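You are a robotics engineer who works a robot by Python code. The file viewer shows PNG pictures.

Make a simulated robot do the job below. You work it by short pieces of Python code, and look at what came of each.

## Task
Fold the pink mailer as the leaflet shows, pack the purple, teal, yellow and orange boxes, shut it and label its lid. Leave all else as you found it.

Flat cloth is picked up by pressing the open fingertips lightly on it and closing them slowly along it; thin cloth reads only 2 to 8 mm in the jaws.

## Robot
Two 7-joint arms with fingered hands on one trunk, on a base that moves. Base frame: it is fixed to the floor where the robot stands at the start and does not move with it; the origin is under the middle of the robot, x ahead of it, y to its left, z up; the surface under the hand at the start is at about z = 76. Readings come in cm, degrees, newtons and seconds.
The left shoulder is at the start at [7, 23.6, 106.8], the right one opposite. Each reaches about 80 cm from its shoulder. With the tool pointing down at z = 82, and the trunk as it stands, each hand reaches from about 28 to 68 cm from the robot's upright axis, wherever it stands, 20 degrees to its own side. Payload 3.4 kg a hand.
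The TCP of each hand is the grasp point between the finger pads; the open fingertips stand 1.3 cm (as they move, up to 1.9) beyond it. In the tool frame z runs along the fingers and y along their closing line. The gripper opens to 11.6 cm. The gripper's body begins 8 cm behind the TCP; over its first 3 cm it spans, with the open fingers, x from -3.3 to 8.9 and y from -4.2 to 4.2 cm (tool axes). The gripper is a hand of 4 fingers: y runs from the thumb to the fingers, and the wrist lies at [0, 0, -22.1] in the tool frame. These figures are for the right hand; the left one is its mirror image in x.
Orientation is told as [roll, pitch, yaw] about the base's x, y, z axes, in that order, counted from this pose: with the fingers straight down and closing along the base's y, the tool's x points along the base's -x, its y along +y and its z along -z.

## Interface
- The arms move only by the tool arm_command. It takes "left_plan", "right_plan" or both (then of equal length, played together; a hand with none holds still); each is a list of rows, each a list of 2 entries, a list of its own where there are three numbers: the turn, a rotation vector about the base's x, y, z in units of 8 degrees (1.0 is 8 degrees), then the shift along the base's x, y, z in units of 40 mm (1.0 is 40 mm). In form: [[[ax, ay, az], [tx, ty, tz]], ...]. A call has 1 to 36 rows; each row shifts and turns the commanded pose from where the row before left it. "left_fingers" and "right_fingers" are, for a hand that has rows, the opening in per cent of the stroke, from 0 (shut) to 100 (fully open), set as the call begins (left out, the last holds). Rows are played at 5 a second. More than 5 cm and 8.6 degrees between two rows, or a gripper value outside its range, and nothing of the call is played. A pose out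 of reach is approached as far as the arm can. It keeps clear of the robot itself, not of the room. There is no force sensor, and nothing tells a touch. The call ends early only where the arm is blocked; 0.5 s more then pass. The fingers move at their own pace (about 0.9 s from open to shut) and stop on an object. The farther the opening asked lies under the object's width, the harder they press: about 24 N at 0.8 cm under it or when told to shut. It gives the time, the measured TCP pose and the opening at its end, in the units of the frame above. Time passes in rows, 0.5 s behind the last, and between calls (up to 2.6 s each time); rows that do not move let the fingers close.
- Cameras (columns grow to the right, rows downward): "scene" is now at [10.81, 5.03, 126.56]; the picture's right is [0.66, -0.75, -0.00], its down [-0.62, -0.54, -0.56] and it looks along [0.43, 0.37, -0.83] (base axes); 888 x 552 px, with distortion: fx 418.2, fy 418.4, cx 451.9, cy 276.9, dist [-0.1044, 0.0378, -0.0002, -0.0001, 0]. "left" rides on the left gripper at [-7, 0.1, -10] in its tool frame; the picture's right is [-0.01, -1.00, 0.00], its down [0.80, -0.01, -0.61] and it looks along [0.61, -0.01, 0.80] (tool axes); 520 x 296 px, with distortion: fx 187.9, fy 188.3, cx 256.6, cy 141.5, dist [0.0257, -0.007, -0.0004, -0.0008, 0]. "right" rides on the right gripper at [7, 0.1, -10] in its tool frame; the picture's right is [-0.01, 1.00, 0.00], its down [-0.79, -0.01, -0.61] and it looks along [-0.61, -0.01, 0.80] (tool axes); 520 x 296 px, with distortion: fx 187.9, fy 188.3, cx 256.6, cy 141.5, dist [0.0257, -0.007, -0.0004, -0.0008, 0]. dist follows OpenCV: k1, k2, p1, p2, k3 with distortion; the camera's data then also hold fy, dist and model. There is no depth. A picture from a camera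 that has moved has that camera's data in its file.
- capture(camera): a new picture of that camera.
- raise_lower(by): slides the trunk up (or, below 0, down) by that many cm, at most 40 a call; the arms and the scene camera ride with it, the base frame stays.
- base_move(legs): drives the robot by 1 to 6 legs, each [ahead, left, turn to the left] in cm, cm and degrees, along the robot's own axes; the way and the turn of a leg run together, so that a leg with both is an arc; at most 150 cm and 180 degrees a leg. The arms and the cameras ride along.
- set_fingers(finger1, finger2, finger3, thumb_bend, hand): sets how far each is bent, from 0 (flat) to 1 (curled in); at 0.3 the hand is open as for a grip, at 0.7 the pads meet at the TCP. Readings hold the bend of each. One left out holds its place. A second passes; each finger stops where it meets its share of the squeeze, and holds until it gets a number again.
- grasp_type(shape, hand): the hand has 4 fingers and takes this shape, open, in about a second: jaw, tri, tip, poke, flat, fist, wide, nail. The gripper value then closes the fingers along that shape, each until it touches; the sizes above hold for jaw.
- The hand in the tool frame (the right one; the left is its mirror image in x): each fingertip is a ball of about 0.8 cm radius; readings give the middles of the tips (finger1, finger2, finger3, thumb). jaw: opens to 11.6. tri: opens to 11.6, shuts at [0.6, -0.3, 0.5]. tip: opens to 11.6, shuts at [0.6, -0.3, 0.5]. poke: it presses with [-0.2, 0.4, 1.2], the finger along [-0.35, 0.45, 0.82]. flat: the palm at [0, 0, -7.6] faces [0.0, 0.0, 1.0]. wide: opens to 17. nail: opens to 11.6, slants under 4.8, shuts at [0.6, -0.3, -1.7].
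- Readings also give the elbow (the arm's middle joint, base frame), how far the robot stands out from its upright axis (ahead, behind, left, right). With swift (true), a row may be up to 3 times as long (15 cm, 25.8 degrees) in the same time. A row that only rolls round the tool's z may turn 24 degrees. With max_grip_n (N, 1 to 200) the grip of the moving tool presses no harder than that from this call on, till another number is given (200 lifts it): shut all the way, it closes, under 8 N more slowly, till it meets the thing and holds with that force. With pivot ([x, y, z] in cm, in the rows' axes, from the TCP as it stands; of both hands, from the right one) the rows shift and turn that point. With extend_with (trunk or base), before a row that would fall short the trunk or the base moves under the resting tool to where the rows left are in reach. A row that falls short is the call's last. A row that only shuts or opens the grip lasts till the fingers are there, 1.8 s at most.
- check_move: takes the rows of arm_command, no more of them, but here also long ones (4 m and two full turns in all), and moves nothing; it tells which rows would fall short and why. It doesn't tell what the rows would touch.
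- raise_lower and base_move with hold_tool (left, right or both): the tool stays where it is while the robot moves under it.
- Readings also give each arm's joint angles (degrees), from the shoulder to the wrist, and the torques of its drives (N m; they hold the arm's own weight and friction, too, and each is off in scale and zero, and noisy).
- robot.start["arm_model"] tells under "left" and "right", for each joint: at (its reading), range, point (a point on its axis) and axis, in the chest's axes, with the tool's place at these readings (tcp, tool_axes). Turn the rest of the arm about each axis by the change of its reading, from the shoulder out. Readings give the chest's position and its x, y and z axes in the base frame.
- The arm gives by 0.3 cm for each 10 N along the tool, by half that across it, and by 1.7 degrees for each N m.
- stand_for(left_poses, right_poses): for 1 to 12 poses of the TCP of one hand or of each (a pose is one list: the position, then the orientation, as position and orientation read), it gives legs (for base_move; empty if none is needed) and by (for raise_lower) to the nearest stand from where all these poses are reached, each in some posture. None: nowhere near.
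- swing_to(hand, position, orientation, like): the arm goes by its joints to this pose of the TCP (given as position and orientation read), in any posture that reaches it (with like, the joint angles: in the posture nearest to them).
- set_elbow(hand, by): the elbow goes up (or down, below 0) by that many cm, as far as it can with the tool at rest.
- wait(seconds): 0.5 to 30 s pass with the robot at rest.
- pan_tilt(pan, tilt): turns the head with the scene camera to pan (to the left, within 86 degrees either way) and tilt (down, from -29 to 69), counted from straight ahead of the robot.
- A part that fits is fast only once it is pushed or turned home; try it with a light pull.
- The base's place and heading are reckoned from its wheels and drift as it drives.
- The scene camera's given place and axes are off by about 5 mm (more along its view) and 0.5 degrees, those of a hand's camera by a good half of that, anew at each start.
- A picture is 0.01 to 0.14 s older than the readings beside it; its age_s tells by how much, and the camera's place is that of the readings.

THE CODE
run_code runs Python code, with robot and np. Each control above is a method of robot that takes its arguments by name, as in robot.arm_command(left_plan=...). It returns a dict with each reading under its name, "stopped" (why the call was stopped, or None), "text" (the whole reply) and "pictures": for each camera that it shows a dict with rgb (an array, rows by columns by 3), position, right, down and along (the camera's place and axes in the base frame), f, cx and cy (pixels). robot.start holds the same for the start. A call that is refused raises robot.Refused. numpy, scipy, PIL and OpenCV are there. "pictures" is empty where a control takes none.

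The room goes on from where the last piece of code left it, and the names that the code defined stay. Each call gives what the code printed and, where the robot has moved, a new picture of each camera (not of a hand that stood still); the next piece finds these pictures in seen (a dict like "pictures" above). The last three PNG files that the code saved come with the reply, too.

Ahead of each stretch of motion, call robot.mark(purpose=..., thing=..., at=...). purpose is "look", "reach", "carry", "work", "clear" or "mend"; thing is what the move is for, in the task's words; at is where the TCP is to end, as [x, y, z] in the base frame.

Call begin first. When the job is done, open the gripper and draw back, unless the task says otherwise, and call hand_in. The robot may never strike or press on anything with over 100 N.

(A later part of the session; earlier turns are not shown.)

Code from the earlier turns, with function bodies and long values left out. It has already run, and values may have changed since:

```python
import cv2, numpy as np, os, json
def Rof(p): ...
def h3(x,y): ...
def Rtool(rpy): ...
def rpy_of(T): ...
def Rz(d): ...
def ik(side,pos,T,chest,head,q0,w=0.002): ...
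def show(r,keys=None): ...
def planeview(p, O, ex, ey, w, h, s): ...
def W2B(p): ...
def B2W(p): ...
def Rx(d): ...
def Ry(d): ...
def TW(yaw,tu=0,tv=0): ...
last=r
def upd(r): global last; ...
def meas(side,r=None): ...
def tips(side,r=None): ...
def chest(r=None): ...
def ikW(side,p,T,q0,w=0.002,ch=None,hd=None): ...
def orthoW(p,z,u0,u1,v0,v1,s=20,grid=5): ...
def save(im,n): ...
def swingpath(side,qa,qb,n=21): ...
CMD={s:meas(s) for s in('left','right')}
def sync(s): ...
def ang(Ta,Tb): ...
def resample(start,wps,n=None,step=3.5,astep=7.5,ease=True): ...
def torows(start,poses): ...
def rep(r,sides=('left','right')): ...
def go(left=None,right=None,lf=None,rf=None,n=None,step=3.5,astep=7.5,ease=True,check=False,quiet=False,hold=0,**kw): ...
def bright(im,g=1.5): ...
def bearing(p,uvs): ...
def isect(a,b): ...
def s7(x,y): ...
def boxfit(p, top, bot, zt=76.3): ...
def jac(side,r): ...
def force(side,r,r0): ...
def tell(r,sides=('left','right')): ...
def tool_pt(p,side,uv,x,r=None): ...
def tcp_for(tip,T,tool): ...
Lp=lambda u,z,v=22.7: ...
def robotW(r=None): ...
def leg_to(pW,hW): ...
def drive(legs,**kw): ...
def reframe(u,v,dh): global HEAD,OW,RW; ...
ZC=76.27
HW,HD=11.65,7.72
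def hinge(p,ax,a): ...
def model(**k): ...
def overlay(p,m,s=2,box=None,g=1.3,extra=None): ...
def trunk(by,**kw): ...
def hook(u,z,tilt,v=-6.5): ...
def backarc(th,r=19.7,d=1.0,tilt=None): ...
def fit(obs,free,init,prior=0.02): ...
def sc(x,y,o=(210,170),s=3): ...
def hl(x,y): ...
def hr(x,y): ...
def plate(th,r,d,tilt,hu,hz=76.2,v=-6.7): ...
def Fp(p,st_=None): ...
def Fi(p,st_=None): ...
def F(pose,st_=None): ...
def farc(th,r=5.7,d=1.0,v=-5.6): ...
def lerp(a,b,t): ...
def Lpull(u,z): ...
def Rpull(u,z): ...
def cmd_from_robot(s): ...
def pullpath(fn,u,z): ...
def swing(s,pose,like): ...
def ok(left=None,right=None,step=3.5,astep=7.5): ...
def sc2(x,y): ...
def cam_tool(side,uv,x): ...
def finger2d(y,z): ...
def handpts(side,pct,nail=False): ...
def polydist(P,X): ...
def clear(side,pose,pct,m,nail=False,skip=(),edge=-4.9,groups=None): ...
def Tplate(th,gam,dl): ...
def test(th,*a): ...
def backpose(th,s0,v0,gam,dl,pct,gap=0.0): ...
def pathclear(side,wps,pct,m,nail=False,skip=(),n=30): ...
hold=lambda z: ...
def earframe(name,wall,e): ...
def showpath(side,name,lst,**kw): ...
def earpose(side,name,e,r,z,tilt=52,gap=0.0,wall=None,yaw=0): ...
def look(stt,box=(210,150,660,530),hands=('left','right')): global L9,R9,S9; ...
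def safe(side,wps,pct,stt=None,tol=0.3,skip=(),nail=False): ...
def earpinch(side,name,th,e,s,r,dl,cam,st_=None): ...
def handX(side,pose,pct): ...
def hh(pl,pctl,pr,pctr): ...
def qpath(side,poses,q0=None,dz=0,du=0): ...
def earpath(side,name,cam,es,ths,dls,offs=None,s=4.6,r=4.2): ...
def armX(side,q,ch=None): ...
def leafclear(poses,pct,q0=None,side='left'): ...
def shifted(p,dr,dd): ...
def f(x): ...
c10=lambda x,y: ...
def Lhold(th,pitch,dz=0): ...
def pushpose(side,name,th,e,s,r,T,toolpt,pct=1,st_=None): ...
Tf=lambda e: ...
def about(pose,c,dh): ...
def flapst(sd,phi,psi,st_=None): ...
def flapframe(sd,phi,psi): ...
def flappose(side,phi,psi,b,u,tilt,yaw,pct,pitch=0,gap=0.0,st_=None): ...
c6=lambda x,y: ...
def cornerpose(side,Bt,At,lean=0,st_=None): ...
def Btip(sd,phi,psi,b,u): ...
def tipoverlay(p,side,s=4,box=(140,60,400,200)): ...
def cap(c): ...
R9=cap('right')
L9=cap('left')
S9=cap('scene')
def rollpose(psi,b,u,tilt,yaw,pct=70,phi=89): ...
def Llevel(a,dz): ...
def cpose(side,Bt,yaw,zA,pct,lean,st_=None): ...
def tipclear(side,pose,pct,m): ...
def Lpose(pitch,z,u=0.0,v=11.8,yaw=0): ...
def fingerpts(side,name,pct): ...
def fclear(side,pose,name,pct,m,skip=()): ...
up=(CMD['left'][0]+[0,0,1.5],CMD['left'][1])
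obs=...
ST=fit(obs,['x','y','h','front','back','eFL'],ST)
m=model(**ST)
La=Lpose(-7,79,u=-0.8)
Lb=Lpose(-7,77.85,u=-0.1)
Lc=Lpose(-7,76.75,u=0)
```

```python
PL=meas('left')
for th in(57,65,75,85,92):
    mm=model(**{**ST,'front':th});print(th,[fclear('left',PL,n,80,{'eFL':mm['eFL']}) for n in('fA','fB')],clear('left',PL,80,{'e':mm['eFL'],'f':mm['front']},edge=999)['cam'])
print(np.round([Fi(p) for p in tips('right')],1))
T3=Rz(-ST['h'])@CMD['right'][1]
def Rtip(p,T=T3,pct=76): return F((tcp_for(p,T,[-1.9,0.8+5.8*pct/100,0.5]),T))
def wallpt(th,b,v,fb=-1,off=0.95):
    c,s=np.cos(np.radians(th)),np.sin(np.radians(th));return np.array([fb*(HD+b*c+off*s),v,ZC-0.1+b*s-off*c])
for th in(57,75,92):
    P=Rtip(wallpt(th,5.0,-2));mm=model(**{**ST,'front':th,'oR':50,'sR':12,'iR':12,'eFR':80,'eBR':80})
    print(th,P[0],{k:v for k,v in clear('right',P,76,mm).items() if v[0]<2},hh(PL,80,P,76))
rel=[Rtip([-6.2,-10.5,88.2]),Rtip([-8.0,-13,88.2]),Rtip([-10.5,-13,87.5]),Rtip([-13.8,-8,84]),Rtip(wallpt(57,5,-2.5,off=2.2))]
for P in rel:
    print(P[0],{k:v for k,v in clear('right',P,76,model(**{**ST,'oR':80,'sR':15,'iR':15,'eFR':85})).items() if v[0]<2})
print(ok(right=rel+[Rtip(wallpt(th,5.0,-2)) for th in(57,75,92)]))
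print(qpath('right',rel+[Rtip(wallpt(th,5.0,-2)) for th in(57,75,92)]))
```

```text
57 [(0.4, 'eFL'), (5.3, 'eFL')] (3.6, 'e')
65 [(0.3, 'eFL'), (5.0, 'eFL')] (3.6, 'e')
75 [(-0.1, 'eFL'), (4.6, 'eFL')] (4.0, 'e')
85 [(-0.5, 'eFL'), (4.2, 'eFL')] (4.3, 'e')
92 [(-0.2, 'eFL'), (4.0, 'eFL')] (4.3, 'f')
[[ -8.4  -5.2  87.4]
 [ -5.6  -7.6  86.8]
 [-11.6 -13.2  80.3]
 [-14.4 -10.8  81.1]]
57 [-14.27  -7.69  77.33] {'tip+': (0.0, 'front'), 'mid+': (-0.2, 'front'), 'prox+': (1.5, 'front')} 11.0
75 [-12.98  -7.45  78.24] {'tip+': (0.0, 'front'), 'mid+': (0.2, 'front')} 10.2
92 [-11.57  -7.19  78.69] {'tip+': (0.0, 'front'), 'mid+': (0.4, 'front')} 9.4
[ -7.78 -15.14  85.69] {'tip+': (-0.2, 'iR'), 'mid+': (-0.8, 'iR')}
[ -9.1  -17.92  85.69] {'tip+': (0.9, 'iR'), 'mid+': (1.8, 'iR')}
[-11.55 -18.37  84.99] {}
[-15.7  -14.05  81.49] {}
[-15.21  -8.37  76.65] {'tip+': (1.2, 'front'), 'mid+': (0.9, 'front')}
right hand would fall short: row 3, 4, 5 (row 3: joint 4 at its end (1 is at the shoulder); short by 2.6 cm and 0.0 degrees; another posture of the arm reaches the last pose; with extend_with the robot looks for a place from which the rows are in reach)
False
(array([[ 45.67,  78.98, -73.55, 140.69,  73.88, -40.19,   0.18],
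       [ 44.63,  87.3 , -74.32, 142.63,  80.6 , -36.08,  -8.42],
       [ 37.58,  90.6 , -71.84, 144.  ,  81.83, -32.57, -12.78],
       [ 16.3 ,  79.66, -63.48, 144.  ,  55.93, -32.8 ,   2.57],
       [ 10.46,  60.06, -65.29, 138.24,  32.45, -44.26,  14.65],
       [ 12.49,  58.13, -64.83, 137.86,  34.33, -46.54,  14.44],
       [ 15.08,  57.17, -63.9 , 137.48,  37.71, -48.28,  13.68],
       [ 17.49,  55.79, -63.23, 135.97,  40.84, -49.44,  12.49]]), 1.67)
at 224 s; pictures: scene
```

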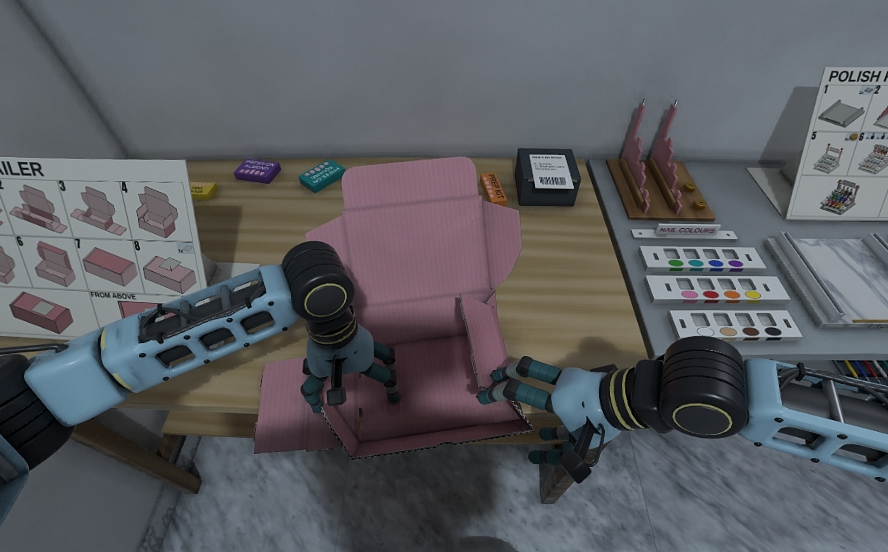

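```python
def TR(yaw,tilt,pitch=0): return Rz(-yaw)@Rx(tilt)@TW(0,pitch)
print(ang(TR(46.6,38),T3))
mm=model(**{**ST,'oR':85,'sR':17,'iR':17,'eFR':88})
for yaw,tilt in((35,38),(35,46),(45,50),(30,30),(45,25),(25,40)):
    Tn=TR(yaw,tilt);Tm=TR((yaw+46)/2,(tilt+38)/2)
    rel=[Rtip([-6.4,-9.8,87.7],Tm),Rtip([-9.2,-10.5,87.3],Tn),Rtip([-13.4,-6.5,83.8],Tn),Rtip(wallpt(57,5,-2.5,off=2.2),Tn)]
    push=[Rtip(wallpt(th,5.0,-2),Tn) for th in(57,75,92)]
    Q,e=qpath('right',rel+push)
    print(yaw,tilt,'q4',Q[:,3].round(),'q2',Q[:,1].round(),e,pathclear('right',rel,76,mm,skip=('iR',)),{k:v for k,v in clear('right',push[0],76,mm).items() if v[0]<1},{k:v for k,v in clear('right',push[2],76,model(**{**ST,'front':92,'oR':50})).items() if v[0]<1},hh(PL,80,push[2],76))
```

```text
12.701993547816823
35 38 q4 [144. 144. 144. 140. 139. 139. 137.] q2 [75. 81. 71. 56. 54. 53. 51.] 2.2 {'tip+': (0.5, 'front'), 'mid+': (0.7, 'front'), 'tip-': (1.2, 'eFR')} {'tip+': (-0.0, 'front'), 'mid+': (-0.3, 'front')} {'tip+': (0.0, 'front'), 'mid+': (0.4, 'front')} 9.4
35 46 q4 [144. 144. 144. 136. 136. 136. 135.] q2 [78. 85. 77. 62. 60. 60. 59.] 0.89 {'tip+': (0.5, 'front'), 'mid+': (0.8, 'front'), 'tip-': (1.2, 'front')} {'tip+': (-0.0, 'front'), 'mid+': (-0.0, 'front')} {'tip+': (0.0, 'front'), 'mid+': (0.5, 'front')} 9.4
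45 50 q4 [144. 144. 144. 136. 136. 137. 136.] q2 [76. 83. 70. 55. 53. 53. 52.] 1.45 {'tip+': (0.5, 'front'), 'mid+': (0.9, 'front'), 'tip-': (1.1, 'eFR'), 'mid-': (1.4, 'eFR')} {'tip+': (-0.0, 'front'), 'mid+': (0.1, 'front')} {'tip+': (0.0, 'front'), 'mid+': (0.6, 'front')} 9.4
30 30 q4 [144. 144. 144. 140. 139. 138. 137.] q2 [74. 77. 67. 55. 53. 52. 51.] 2.13 {'tip+': (0.5, 'front'), 'mid+': (0.6, 'front'), 'tip-': (1.3, 'eFR')} {'tip+': (-0.0, 'front'), 'mid+': (-0.5, 'front')} {'tip+': (0.0, 'front'), 'mid+': (0.3, 'front')} 9.4
45 25 q4 [144. 144. 144. 142. 141. 141. 139.] q2 [68. 62. 46. 43. 40. 39. 37.] 3.64 {'tip+': (0.5, 'front'), 'mid+': (0.6, 'front'), 'tip-': (1.2, 'eFR')} {'tip+': (-0.0, 'front'), 'mid+': (-0.5, 'front')} {'tip+': (0.0, 'front'), 'mid+': (0.4, 'front')} 9.4
25 40 q4 [143. 141. 144. 136. 135. 135. 133.] q2 [78. 83. 78. 63. 62. 61. 60.] 0.38 {'tip+': (0.5, 'front'), 'mid+': (0.6, 'front'), 'tip-': (1.3, 'eFR')} {'tip+': (-0.0, 'front'), 'mid+': (-0.4, 'front')} {'tip+': (0.0, 'front'), 'mid+': (0.3, 'front')} 9.4
at 224 s; pictures: none, as the robot has not moved
```

```python
for nm,Tm,Tn in(('T3',T3,T3),('a',TR(36,42,-13),TR(35,46,-6)),('b',TR(33,42,-12),TR(30,46,-5))):
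    rel=[Rtip([-6.5,-9.8,87.7],Tm),Rtip([-9.2,-10.0,87.2],Tm),Rtip([-13.6,-6.5,83.8],Tn),Rtip(wallpt(57,5,-2.5,off=2.2),Tn)]
    push=[Rtip(wallpt(th,5.0,-2),Tn) for th in(57,75,92)]
    Q,e=qpath('right',rel+push)
    print(nm,'q4',Q[:,3].round(),'q2',Q[:,1].round(),e,pathclear('right',rel,76,mm,skip=('iR',)),{k:v for k,v in clear('right',push[0],76,mm).items() if v[0]<1},hh(PL,80,push[2],76),ok(right=rel+push))
    print([{k:v for k,v in clear('right',P,76,mm).items() if v[0]<1} for P in rel])
```

```text
right hand would fall short: row 2, 3 (row 2: joint 4 at its end (1 is at the shoulder); short by 2.1 cm and 0.0 degrees; another posture of the arm reaches the last pose; with extend_with the robot looks for a place from which the rows are in reach)
T3 q4 [141. 144. 144. 138. 138. 137. 136.] q2 [78. 82. 75. 61. 59. 58. 57.] 1.58 {'tip+': (0.6, 'front'), 'mid+': (0.7, 'front'), 'tip-': (1.3, 'front')} {'tip+': (-0.0, 'front'), 'mid+': (-0.3, 'front')} 9.4 False
[{'tip+': (-0.7, 'iR'), 'mid+': (-0.3, 'iR')}, {}, {}, {'mid+': (0.9, 'front')}]
a q4 [134. 138. 144. 134. 134. 134. 133.] q2 [77. 82. 80. 64. 63. 62. 61.] 0.02 {'tip+': (0.6, 'front'), 'mid+': (0.7, 'front'), 'tip-': (1.2, 'front')} {'tip+': (-0.0, 'front'), 'mid+': (-0.2, 'front')} 9.4 True
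[{'tip+': (-0.7, 'iR'), 'mid+': (-0.2, 'iR')}, {}, {}, {}]
b q4 [133. 137. 142. 133. 133. 132. 131.] q2 [77. 81. 80. 65. 63. 62. 61.] 0.0 {'tip+': (0.6, 'front'), 'mid+': (0.7, 'front'), 'tip-': (1.2, 'eFR')} {'tip+': (-0.0, 'front'), 'mid+': (-0.4, 'front'), 'prox+': (0.9, 'front')} 9.4 True
[{'tip+': (-0.7, 'iR'), 'mid+': (-0.2, 'iR')}, {}, {}, {'mid+': (0.9, 'front')}]
at 224 s; pictures: scene
```

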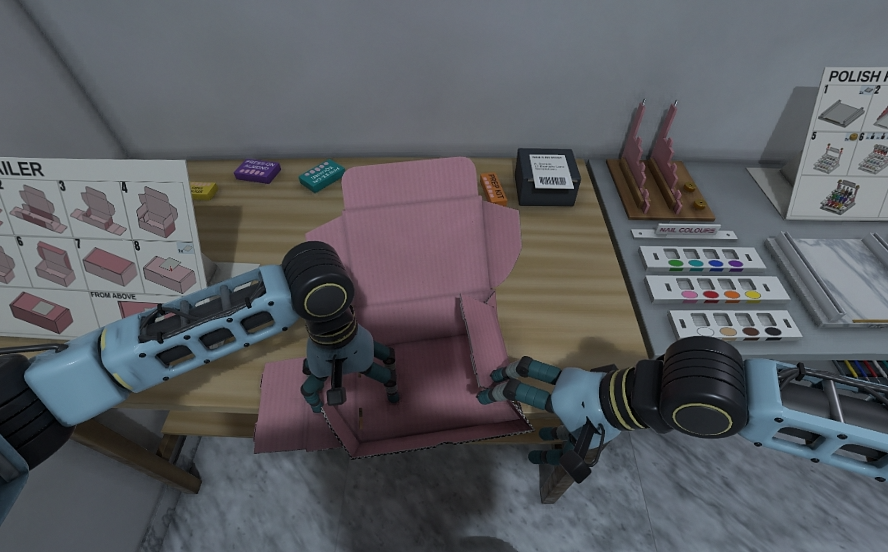

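```python
Tm,Tn=TR(36,42,-13),TR(35,46,-6)
rel=[Rtip([-6.3,-10.2,87.8],Tm),Rtip([-9.2,-10.3,87.3],Tm),Rtip([-13.7,-6.5,83.8],Tn),Rtip(wallpt(57,5,-2.5,off=2.3),Tn)]
if ok(right=rel):
    robot.mark(purpose='reach',thing='pink mailer front wall',at=W2B(rel[-1][0]).tolist())
    r=go(right=rel,n=13)
    ST.update(oR=50,sR=12,iR=12,eFR=80,eBR=80)
    look(ST)
```

```text
right hand would fall short: row 5 (row 5: joint 4 at its end (1 is at the shoulder); short by 2.1 cm and 2.0 degrees; another posture of the arm reaches the last pose; with extend_with the robot looks for a place from which the rows are in reach)
at 224 s; pictures: scene
```

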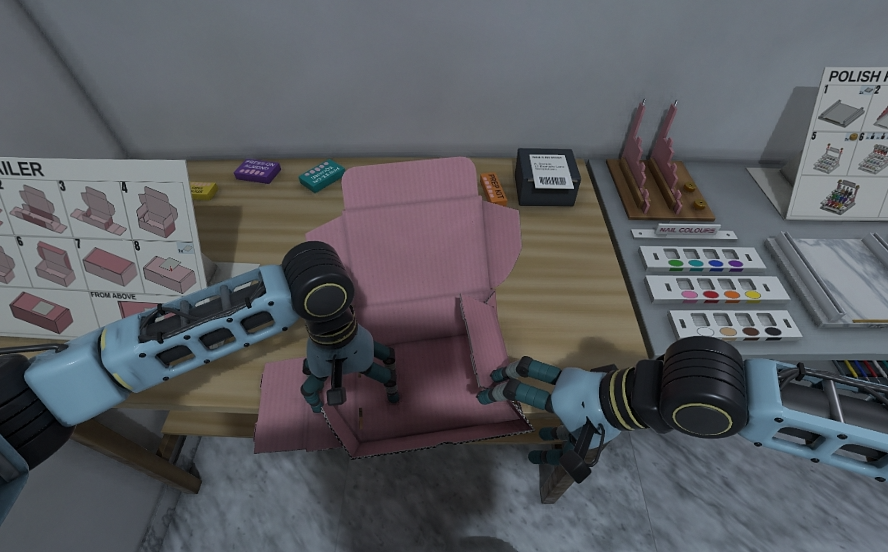

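```python
Tm,Tm2,Tn=TR(35,42,-13),TR(33,47,-15),TR(35,47,-7)
rel=[Rtip([-6.3,-10.2,87.8],Tm),Rtip([-9.2,-10.3,87.3],Tm2),Rtip([-13.7,-6.0,83.6],Tm2),Rtip(wallpt(57,5,-2.5,off=2.4),Tn)]
print(qpath('right',rel)[0][:,3],pathclear('right',rel,76,mm,skip=('iR',)))
if ok(right=rel) and ok(right=rel,step=1.5):
    robot.mark(purpose='reach',thing='pink mailer front wall',at=W2B(rel[-1][0]).tolist())
    r=go(right=rel,n=13)
    ST.update(oR=50,sR=12,iR=12,eFR=80,eBR=80)
    look(ST)
```

```text
[132.62 132.92 137.29 133.39] {'tip+': (0.8, 'front'), 'mid+': (0.9, 'front'), 'tip-': (1.2, 'eFR')}
right pos [-14.52  -8.8   75.8 ] err [ 0.04 -0.14  0.06] aerr 0.3 open 8.84 bend [0.39, 0.4, 0.4, 0.39] 
   q [23.1, 66.6, -80.7, 134.0, 33.3, -25.0, 6.7] tq [4.51, 3.09, 2.93, 4.26, 0.05, 0.6, 0.03] elbow [-27. -51. 102.]
at 228 s; pictures: scene, right, a.png, b.png
```

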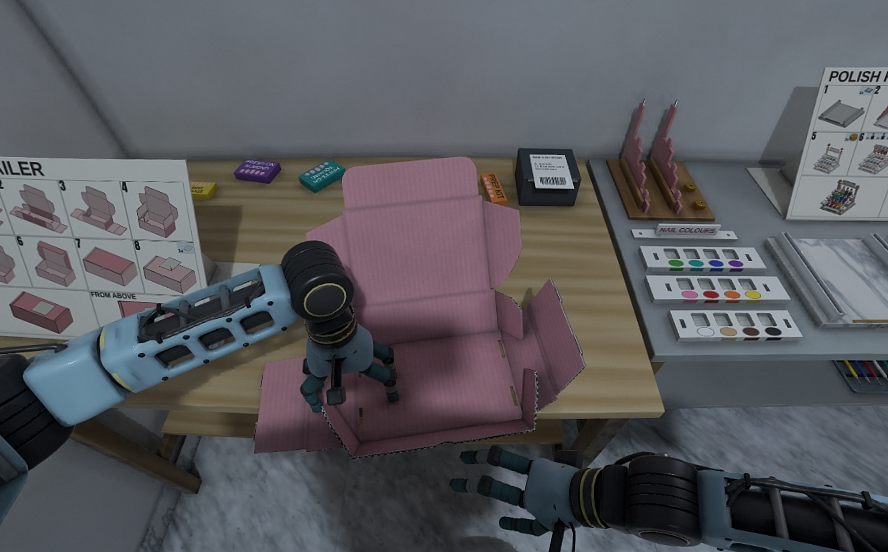

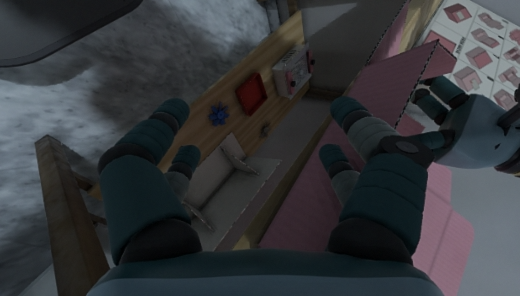

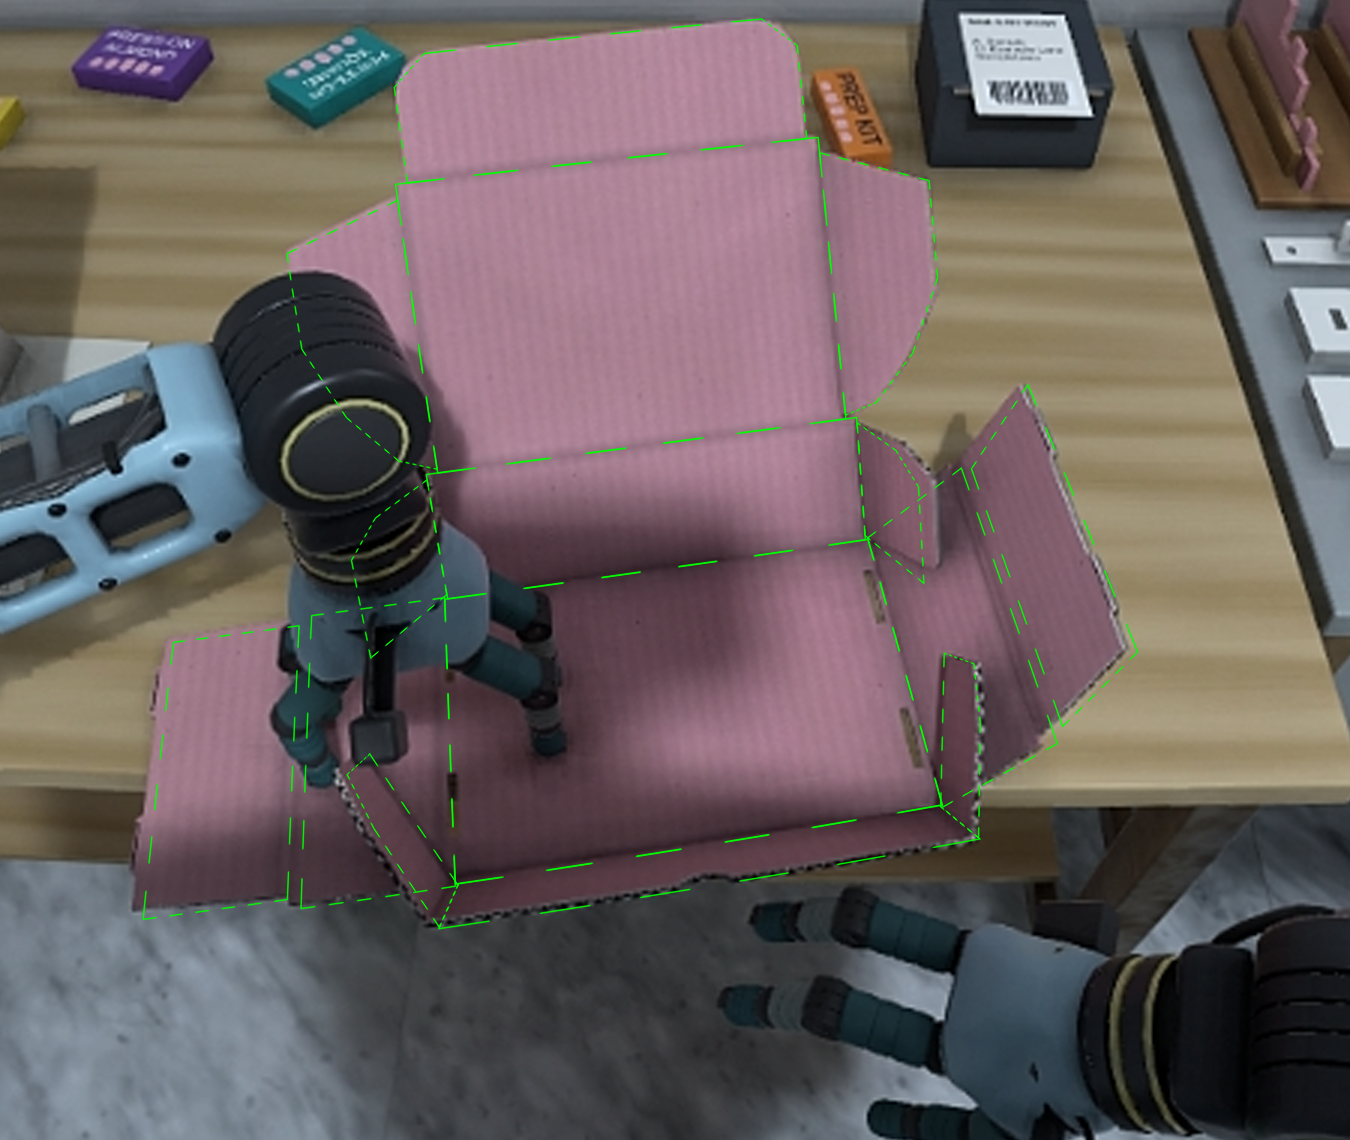

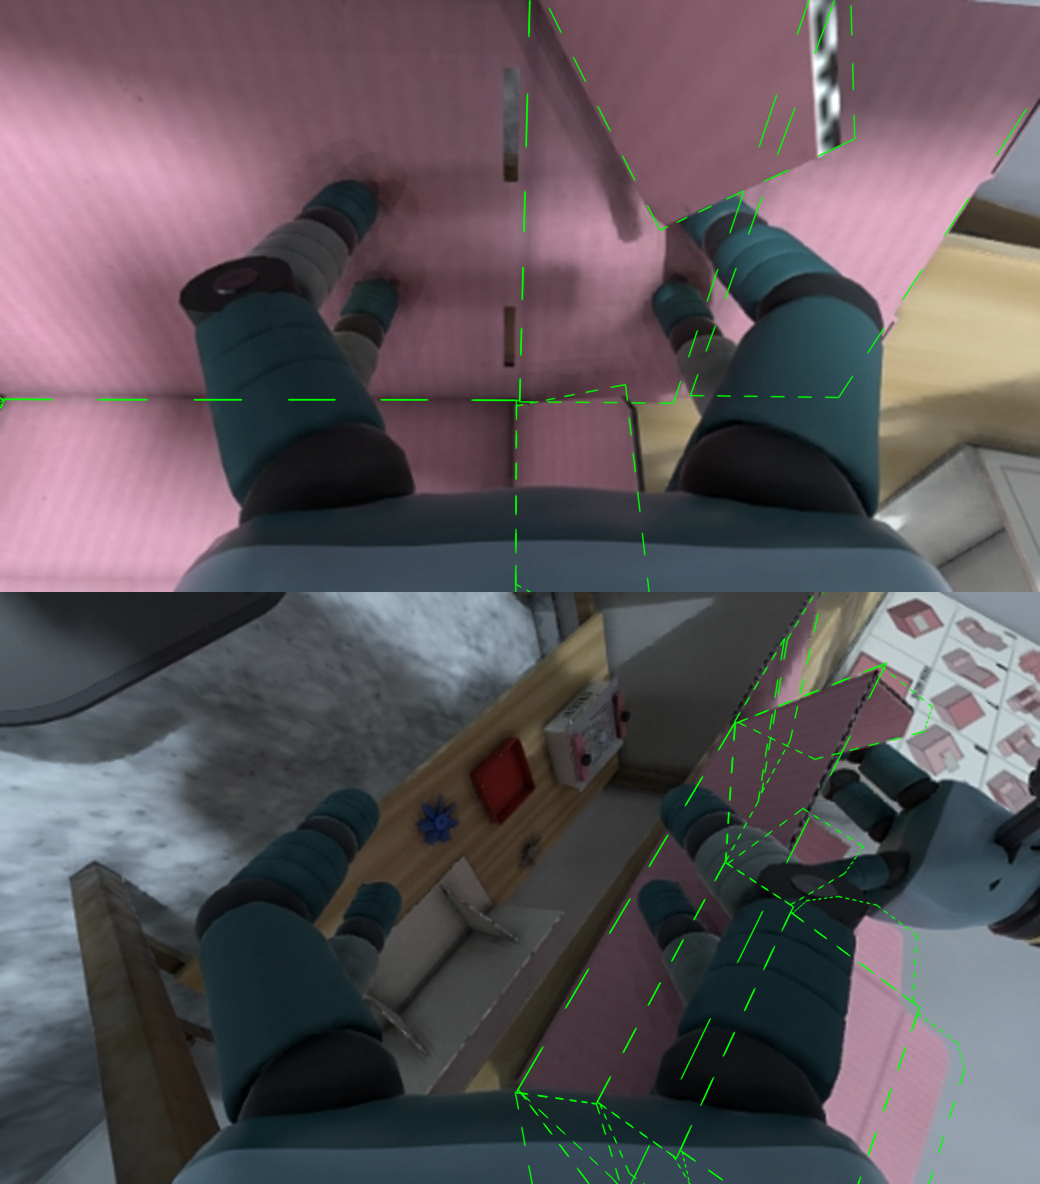

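```python
ST.update(eBR=70)
push=[Rtip(wallpt(th,5.0,-2.2),Tn) for th in(57,66,75,84,92.5)]
print({k:v for k,v in clear('right',push[-1],76,model(**{**ST,'front':92})).items() if v[0]<2})
if ok(right=push):
    robot.mark(purpose='work',thing='pink mailer front wall',at=W2B(push[-1][0]).tolist())
    rb=last
    r=go(right=push,n=9)
    print(force('right',r,rb),Fi(tips('right')[1]))
    ST.update(front=91)
    look(ST)
```

```text
{'tip+': (-0.0, 'front'), 'mid+': (0.3, 'front')}
right pos [-10.81  -7.62  77.89] err [-0.13  0.03 -0.  ] aerr 0.4 open 8.84 bend [0.39, 0.41, 0.4, 0.39] 
   q [31.4, 63.7, -80.0, 132.5, 44.8, -29.2, 2.6] tq [5.73, 3.12, 4.47, 4.32, -0.15, 1.07, 0.14] elbow [-25. -51. 102.]
[ 2.18 -0.34  2.34] [-8.61 -2.14 81.12]
at 231 s; pictures: scene, right, a.png, b.png
```

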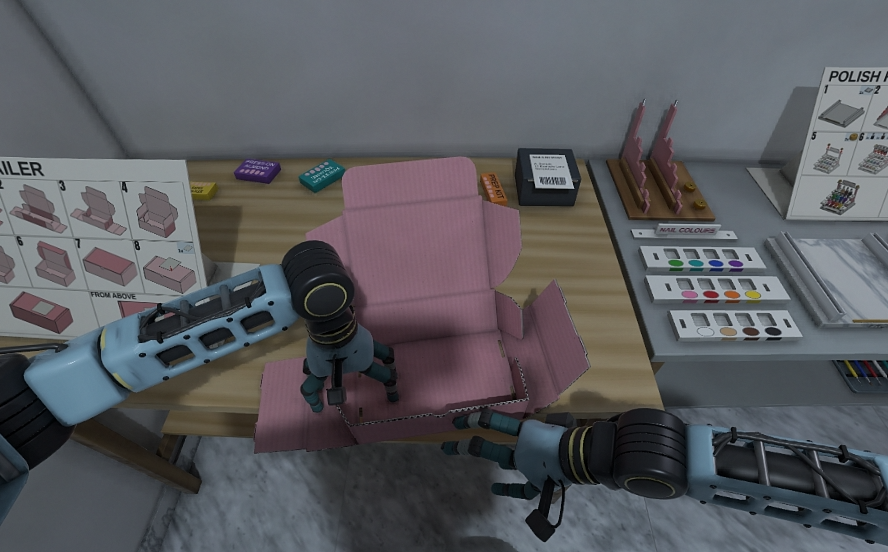

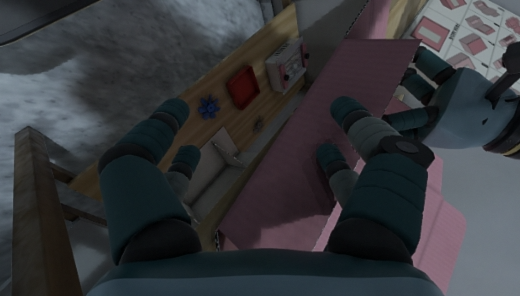

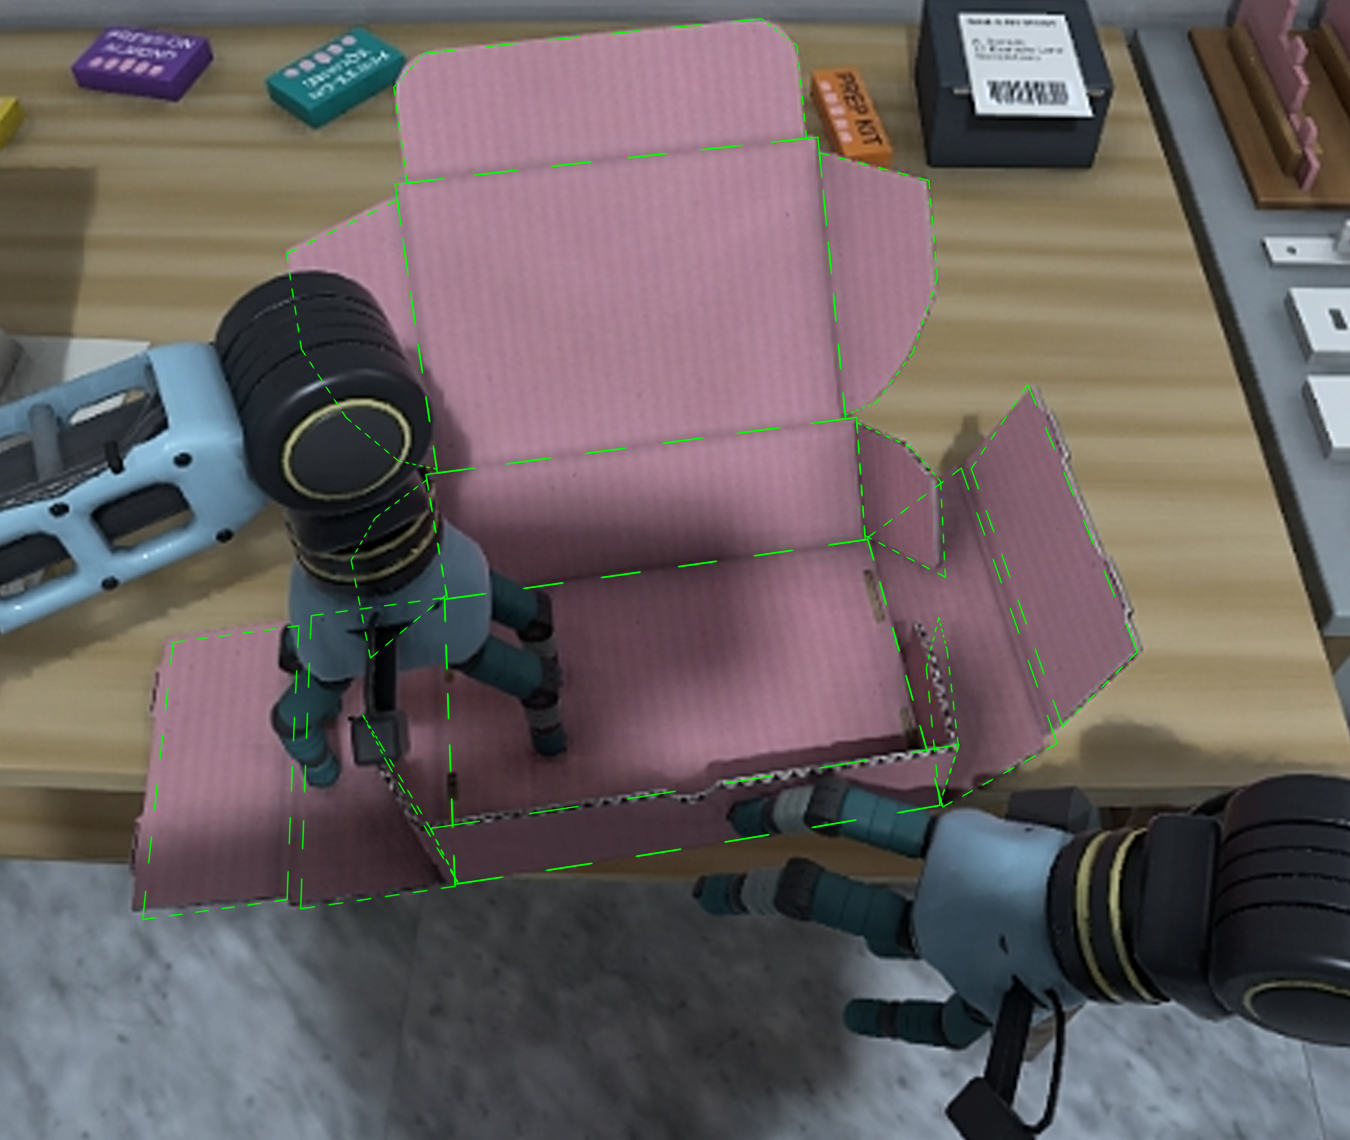

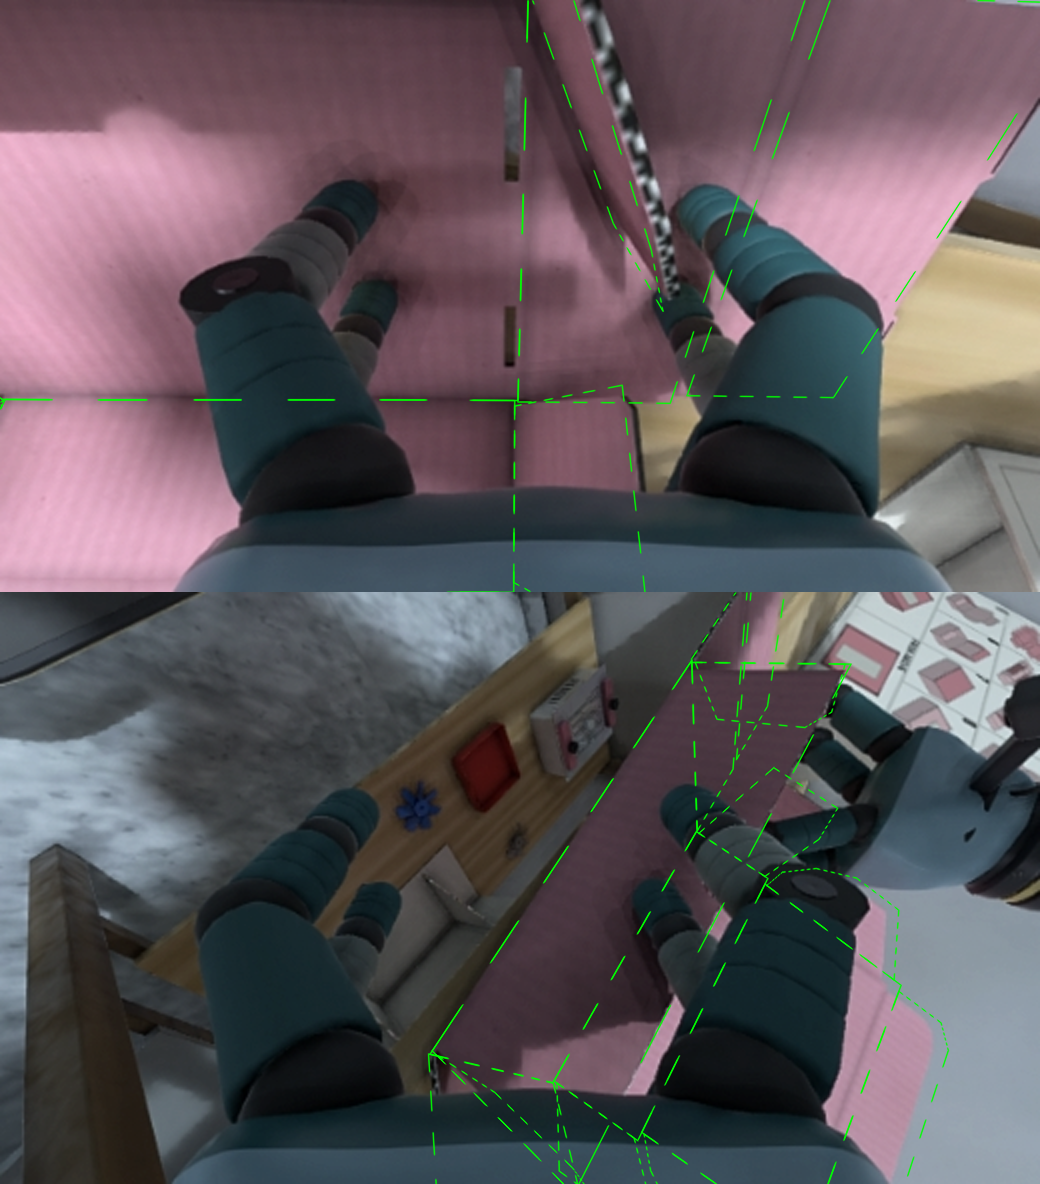

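```python
obs=[(S9,'front',1,sc2(430,828)),(S9,'front',2,sc2(957,746)),(L9,'eFL',2,hl(676,293)),(R9,'front',1,hr(843,671)),(R9,'front',0,hr(693,669))]
fit(obs,['front','eFL'],ST)
robot.mark(purpose='work',thing='pink mailer front-left ear',at=W2B(CMD['left'][0]).tolist())
r=upd(robot.set_fingers(thumb_bend=0.69,hand='left'))
print(r['left_bend'],np.round([Fi(p) for p in tips('left')],2))
ST.update(eFL=86)
look(ST,hands=('left',))
```

```text
{'x': 0.6, 'tip': 0.0, 'back': 54.7, 'y': -1.0, 'h': 10.4, 'lid': -6, 'front': 93.4, 'eFL': 59.2, 'eFR': 80, 'eBR': 70, 'wR': 37.3, 'eBL': 64, 'oR': 50, 'sR': 12, 'iR': 12} res [2.2 2.6 4.8 2.6 3.6]
[0.38, 0.38, 0.38, 0.68] [[-1.87  6.25 77.41]
 [ 1.98  6.13 77.02]
 [ 1.87 17.12 77.01]
 [-1.81 12.61 77.48]]
at 232 s; pictures: scene, left, a.png, b.png
```

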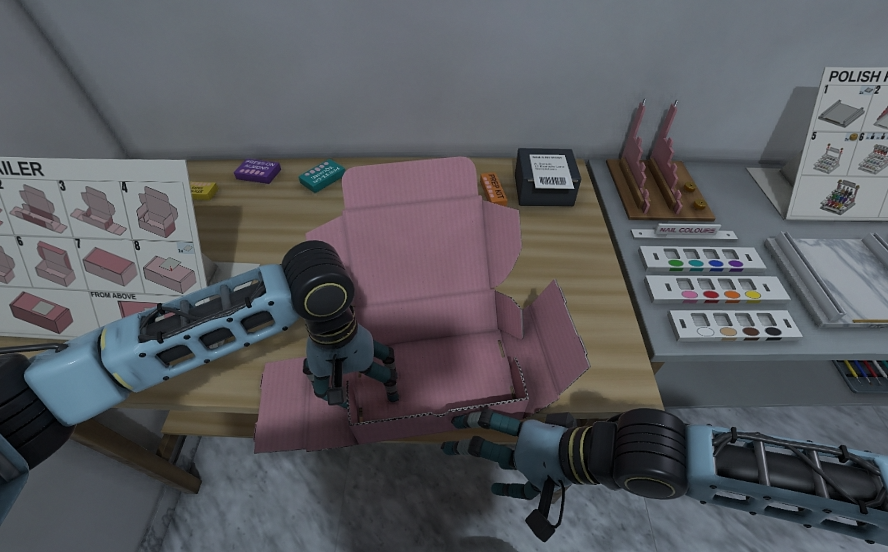

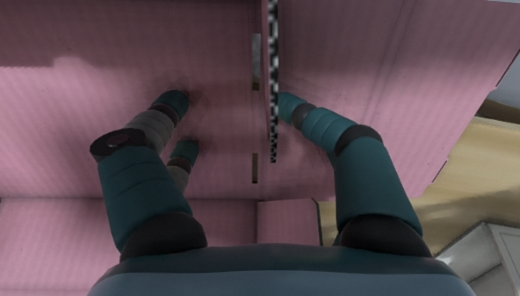

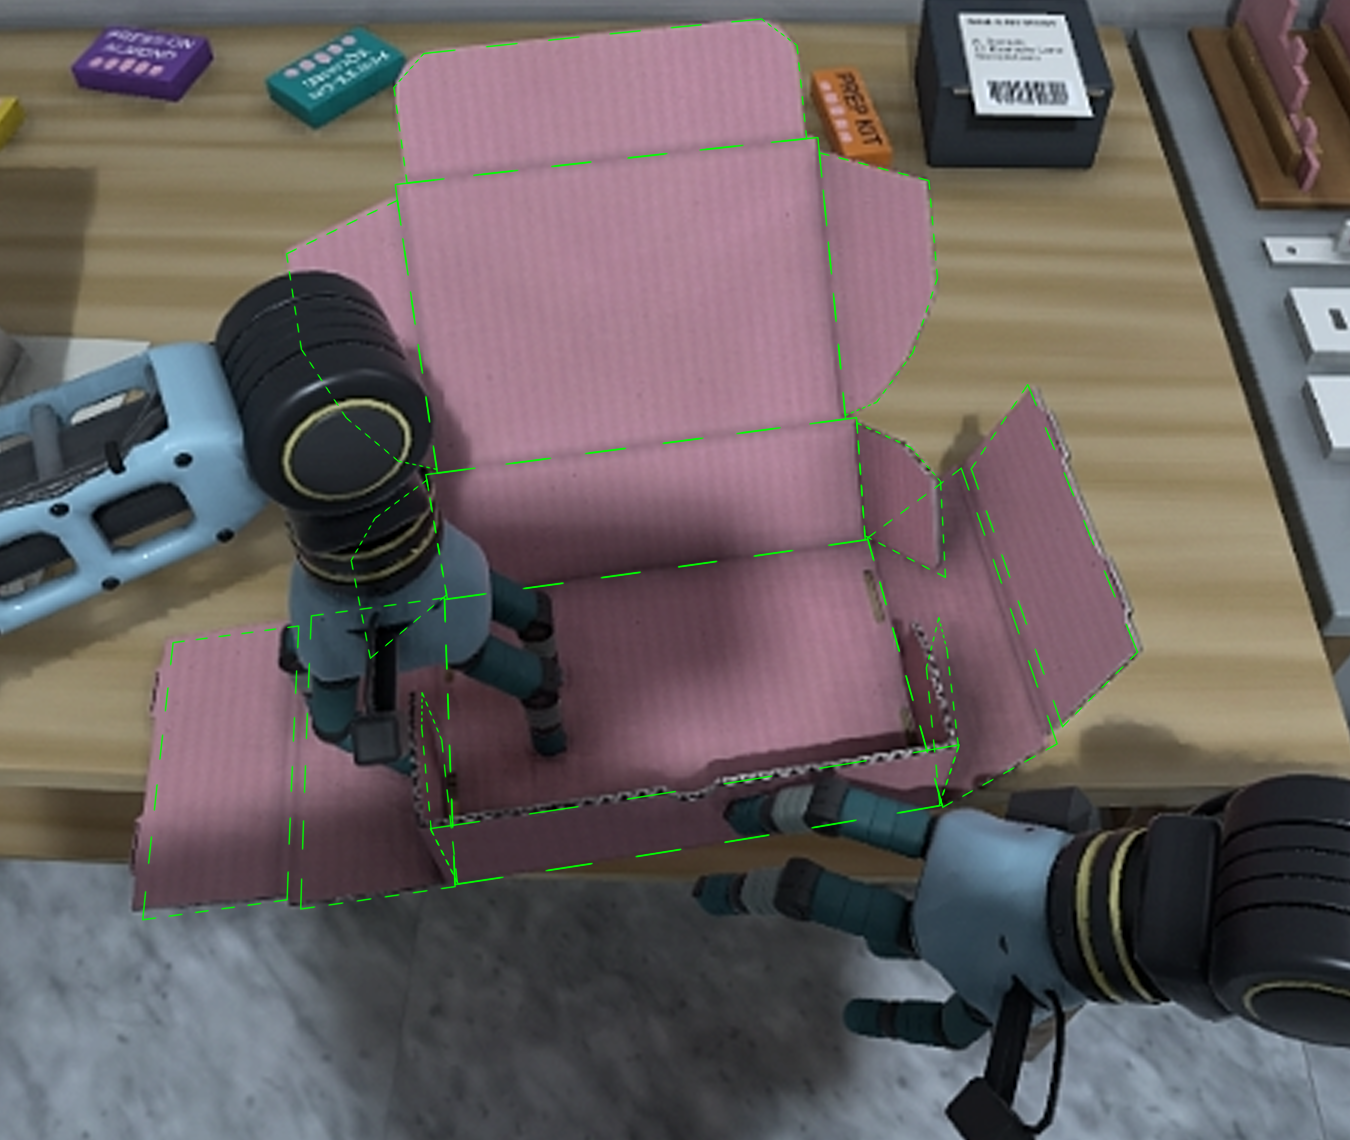

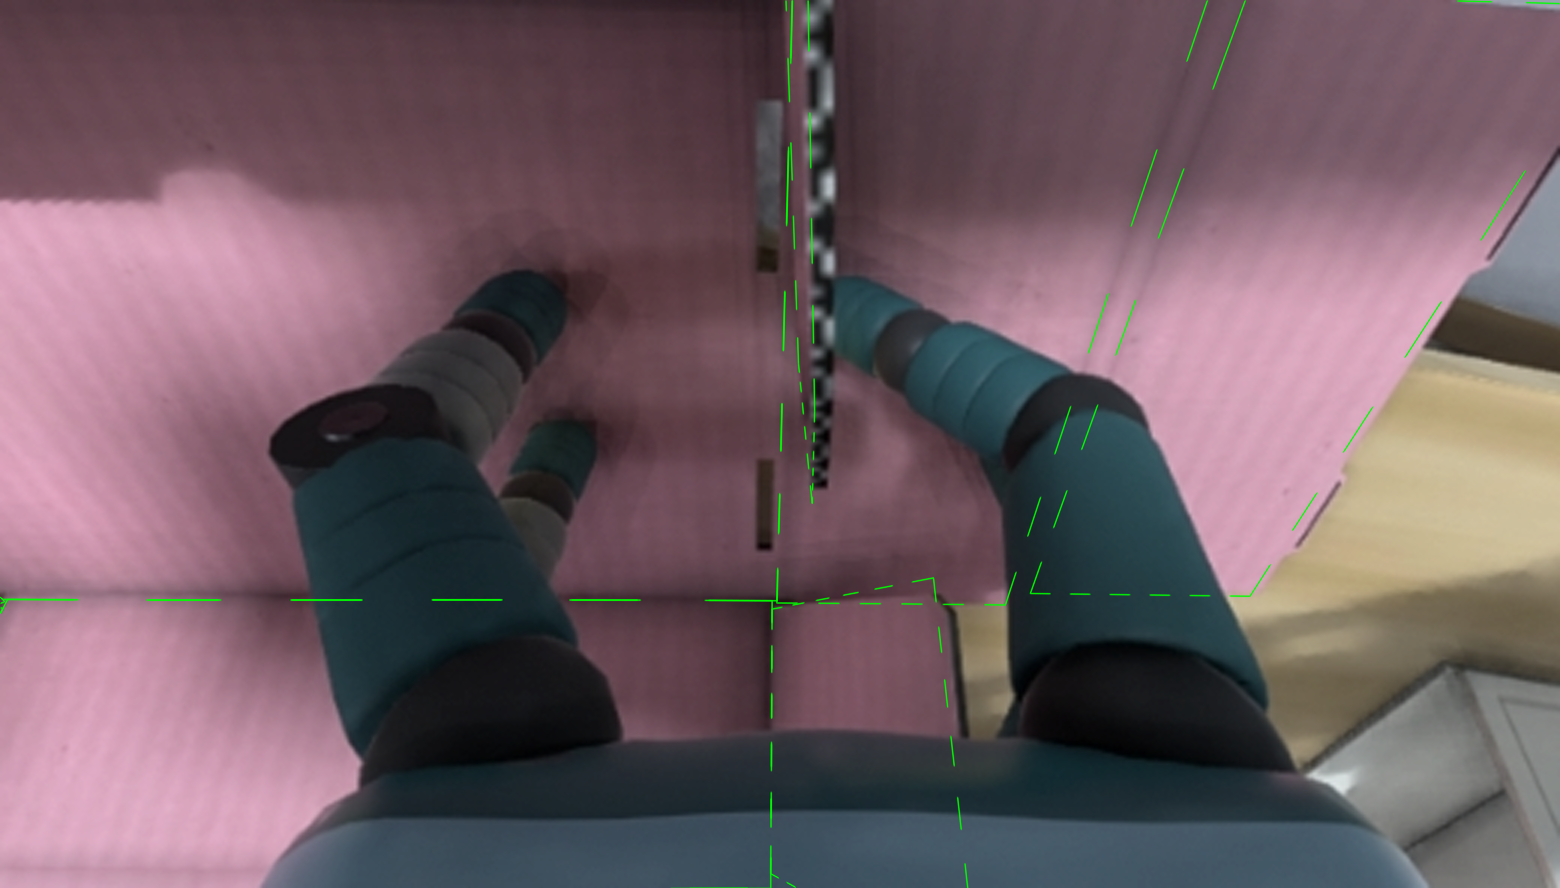

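```python
r=upd(robot.set_fingers(finger1=0.8,thumb_bend=0.8,hand='left'))
print(r['left_bend'],np.round([Fi(p) for p in tips('left')],2),r['text'][:900])
look(ST,hands=('left',))
```

```text
[0.62, 0.38, 0.38, 0.77] [[-1.85  9.62 77.62]
 [ 1.98  6.13 77.02]
 [ 1.87 17.12 77.01]
 [-1.72 11.6  77.9 ]] clock: 233.3
left_position: [20.38, 28.37, 77.74]
left_orientation: [-0.1, -6.0, -150.3]
left_opening: 0.5
left_shape: fingers
left_bend: [0.62, 0.38, 0.38, 0.77]
left_fingertips: [[-1.89, 2.0, 0.32], [1.97, 5.49, 0.51], [1.89, -5.5, 0.55], [-1.79, 0.02, 0.03]]
left_joint angles: [50.4, 41.5, -70.5, 107.5, 66.0, -92.7, -19.4]
left_joint torques: [4.27, 2.69, 0.48, -1.24, -0.66, 0.65, -0.07]
left_elbow: [-2.27, 47.38, 100.81]
right_position: [17.48, 8.24, 77.89]
right_orientation: [47.4, 4.8, 0.1]
right_opening: 8.9
right_shape: jaw
right_bend: [0.39, 0.39, 0.4, 0.39]
right_fingertips: [[1.86, 5.21, 0.56], [-1.93, 5.25, 0.56], [-1.93, -5.23, 0.43], [1.84, -5.14, 0.42]]
right_joint angles: [31.4, 63.7, -80.0, 132.6, 44.7, -29.1, 2.6]
right_joint torques: [5.39, 3.23, 4.31, 3.9, -0.04, 0.9, 0.07]
right_elbow: [18.46, -36.86, 101.88]
trunk travel left (down, up): [-64.9, 29.1]
robot x, y, he
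at 234 s; pictures: scene, left, a.png, b.png
```

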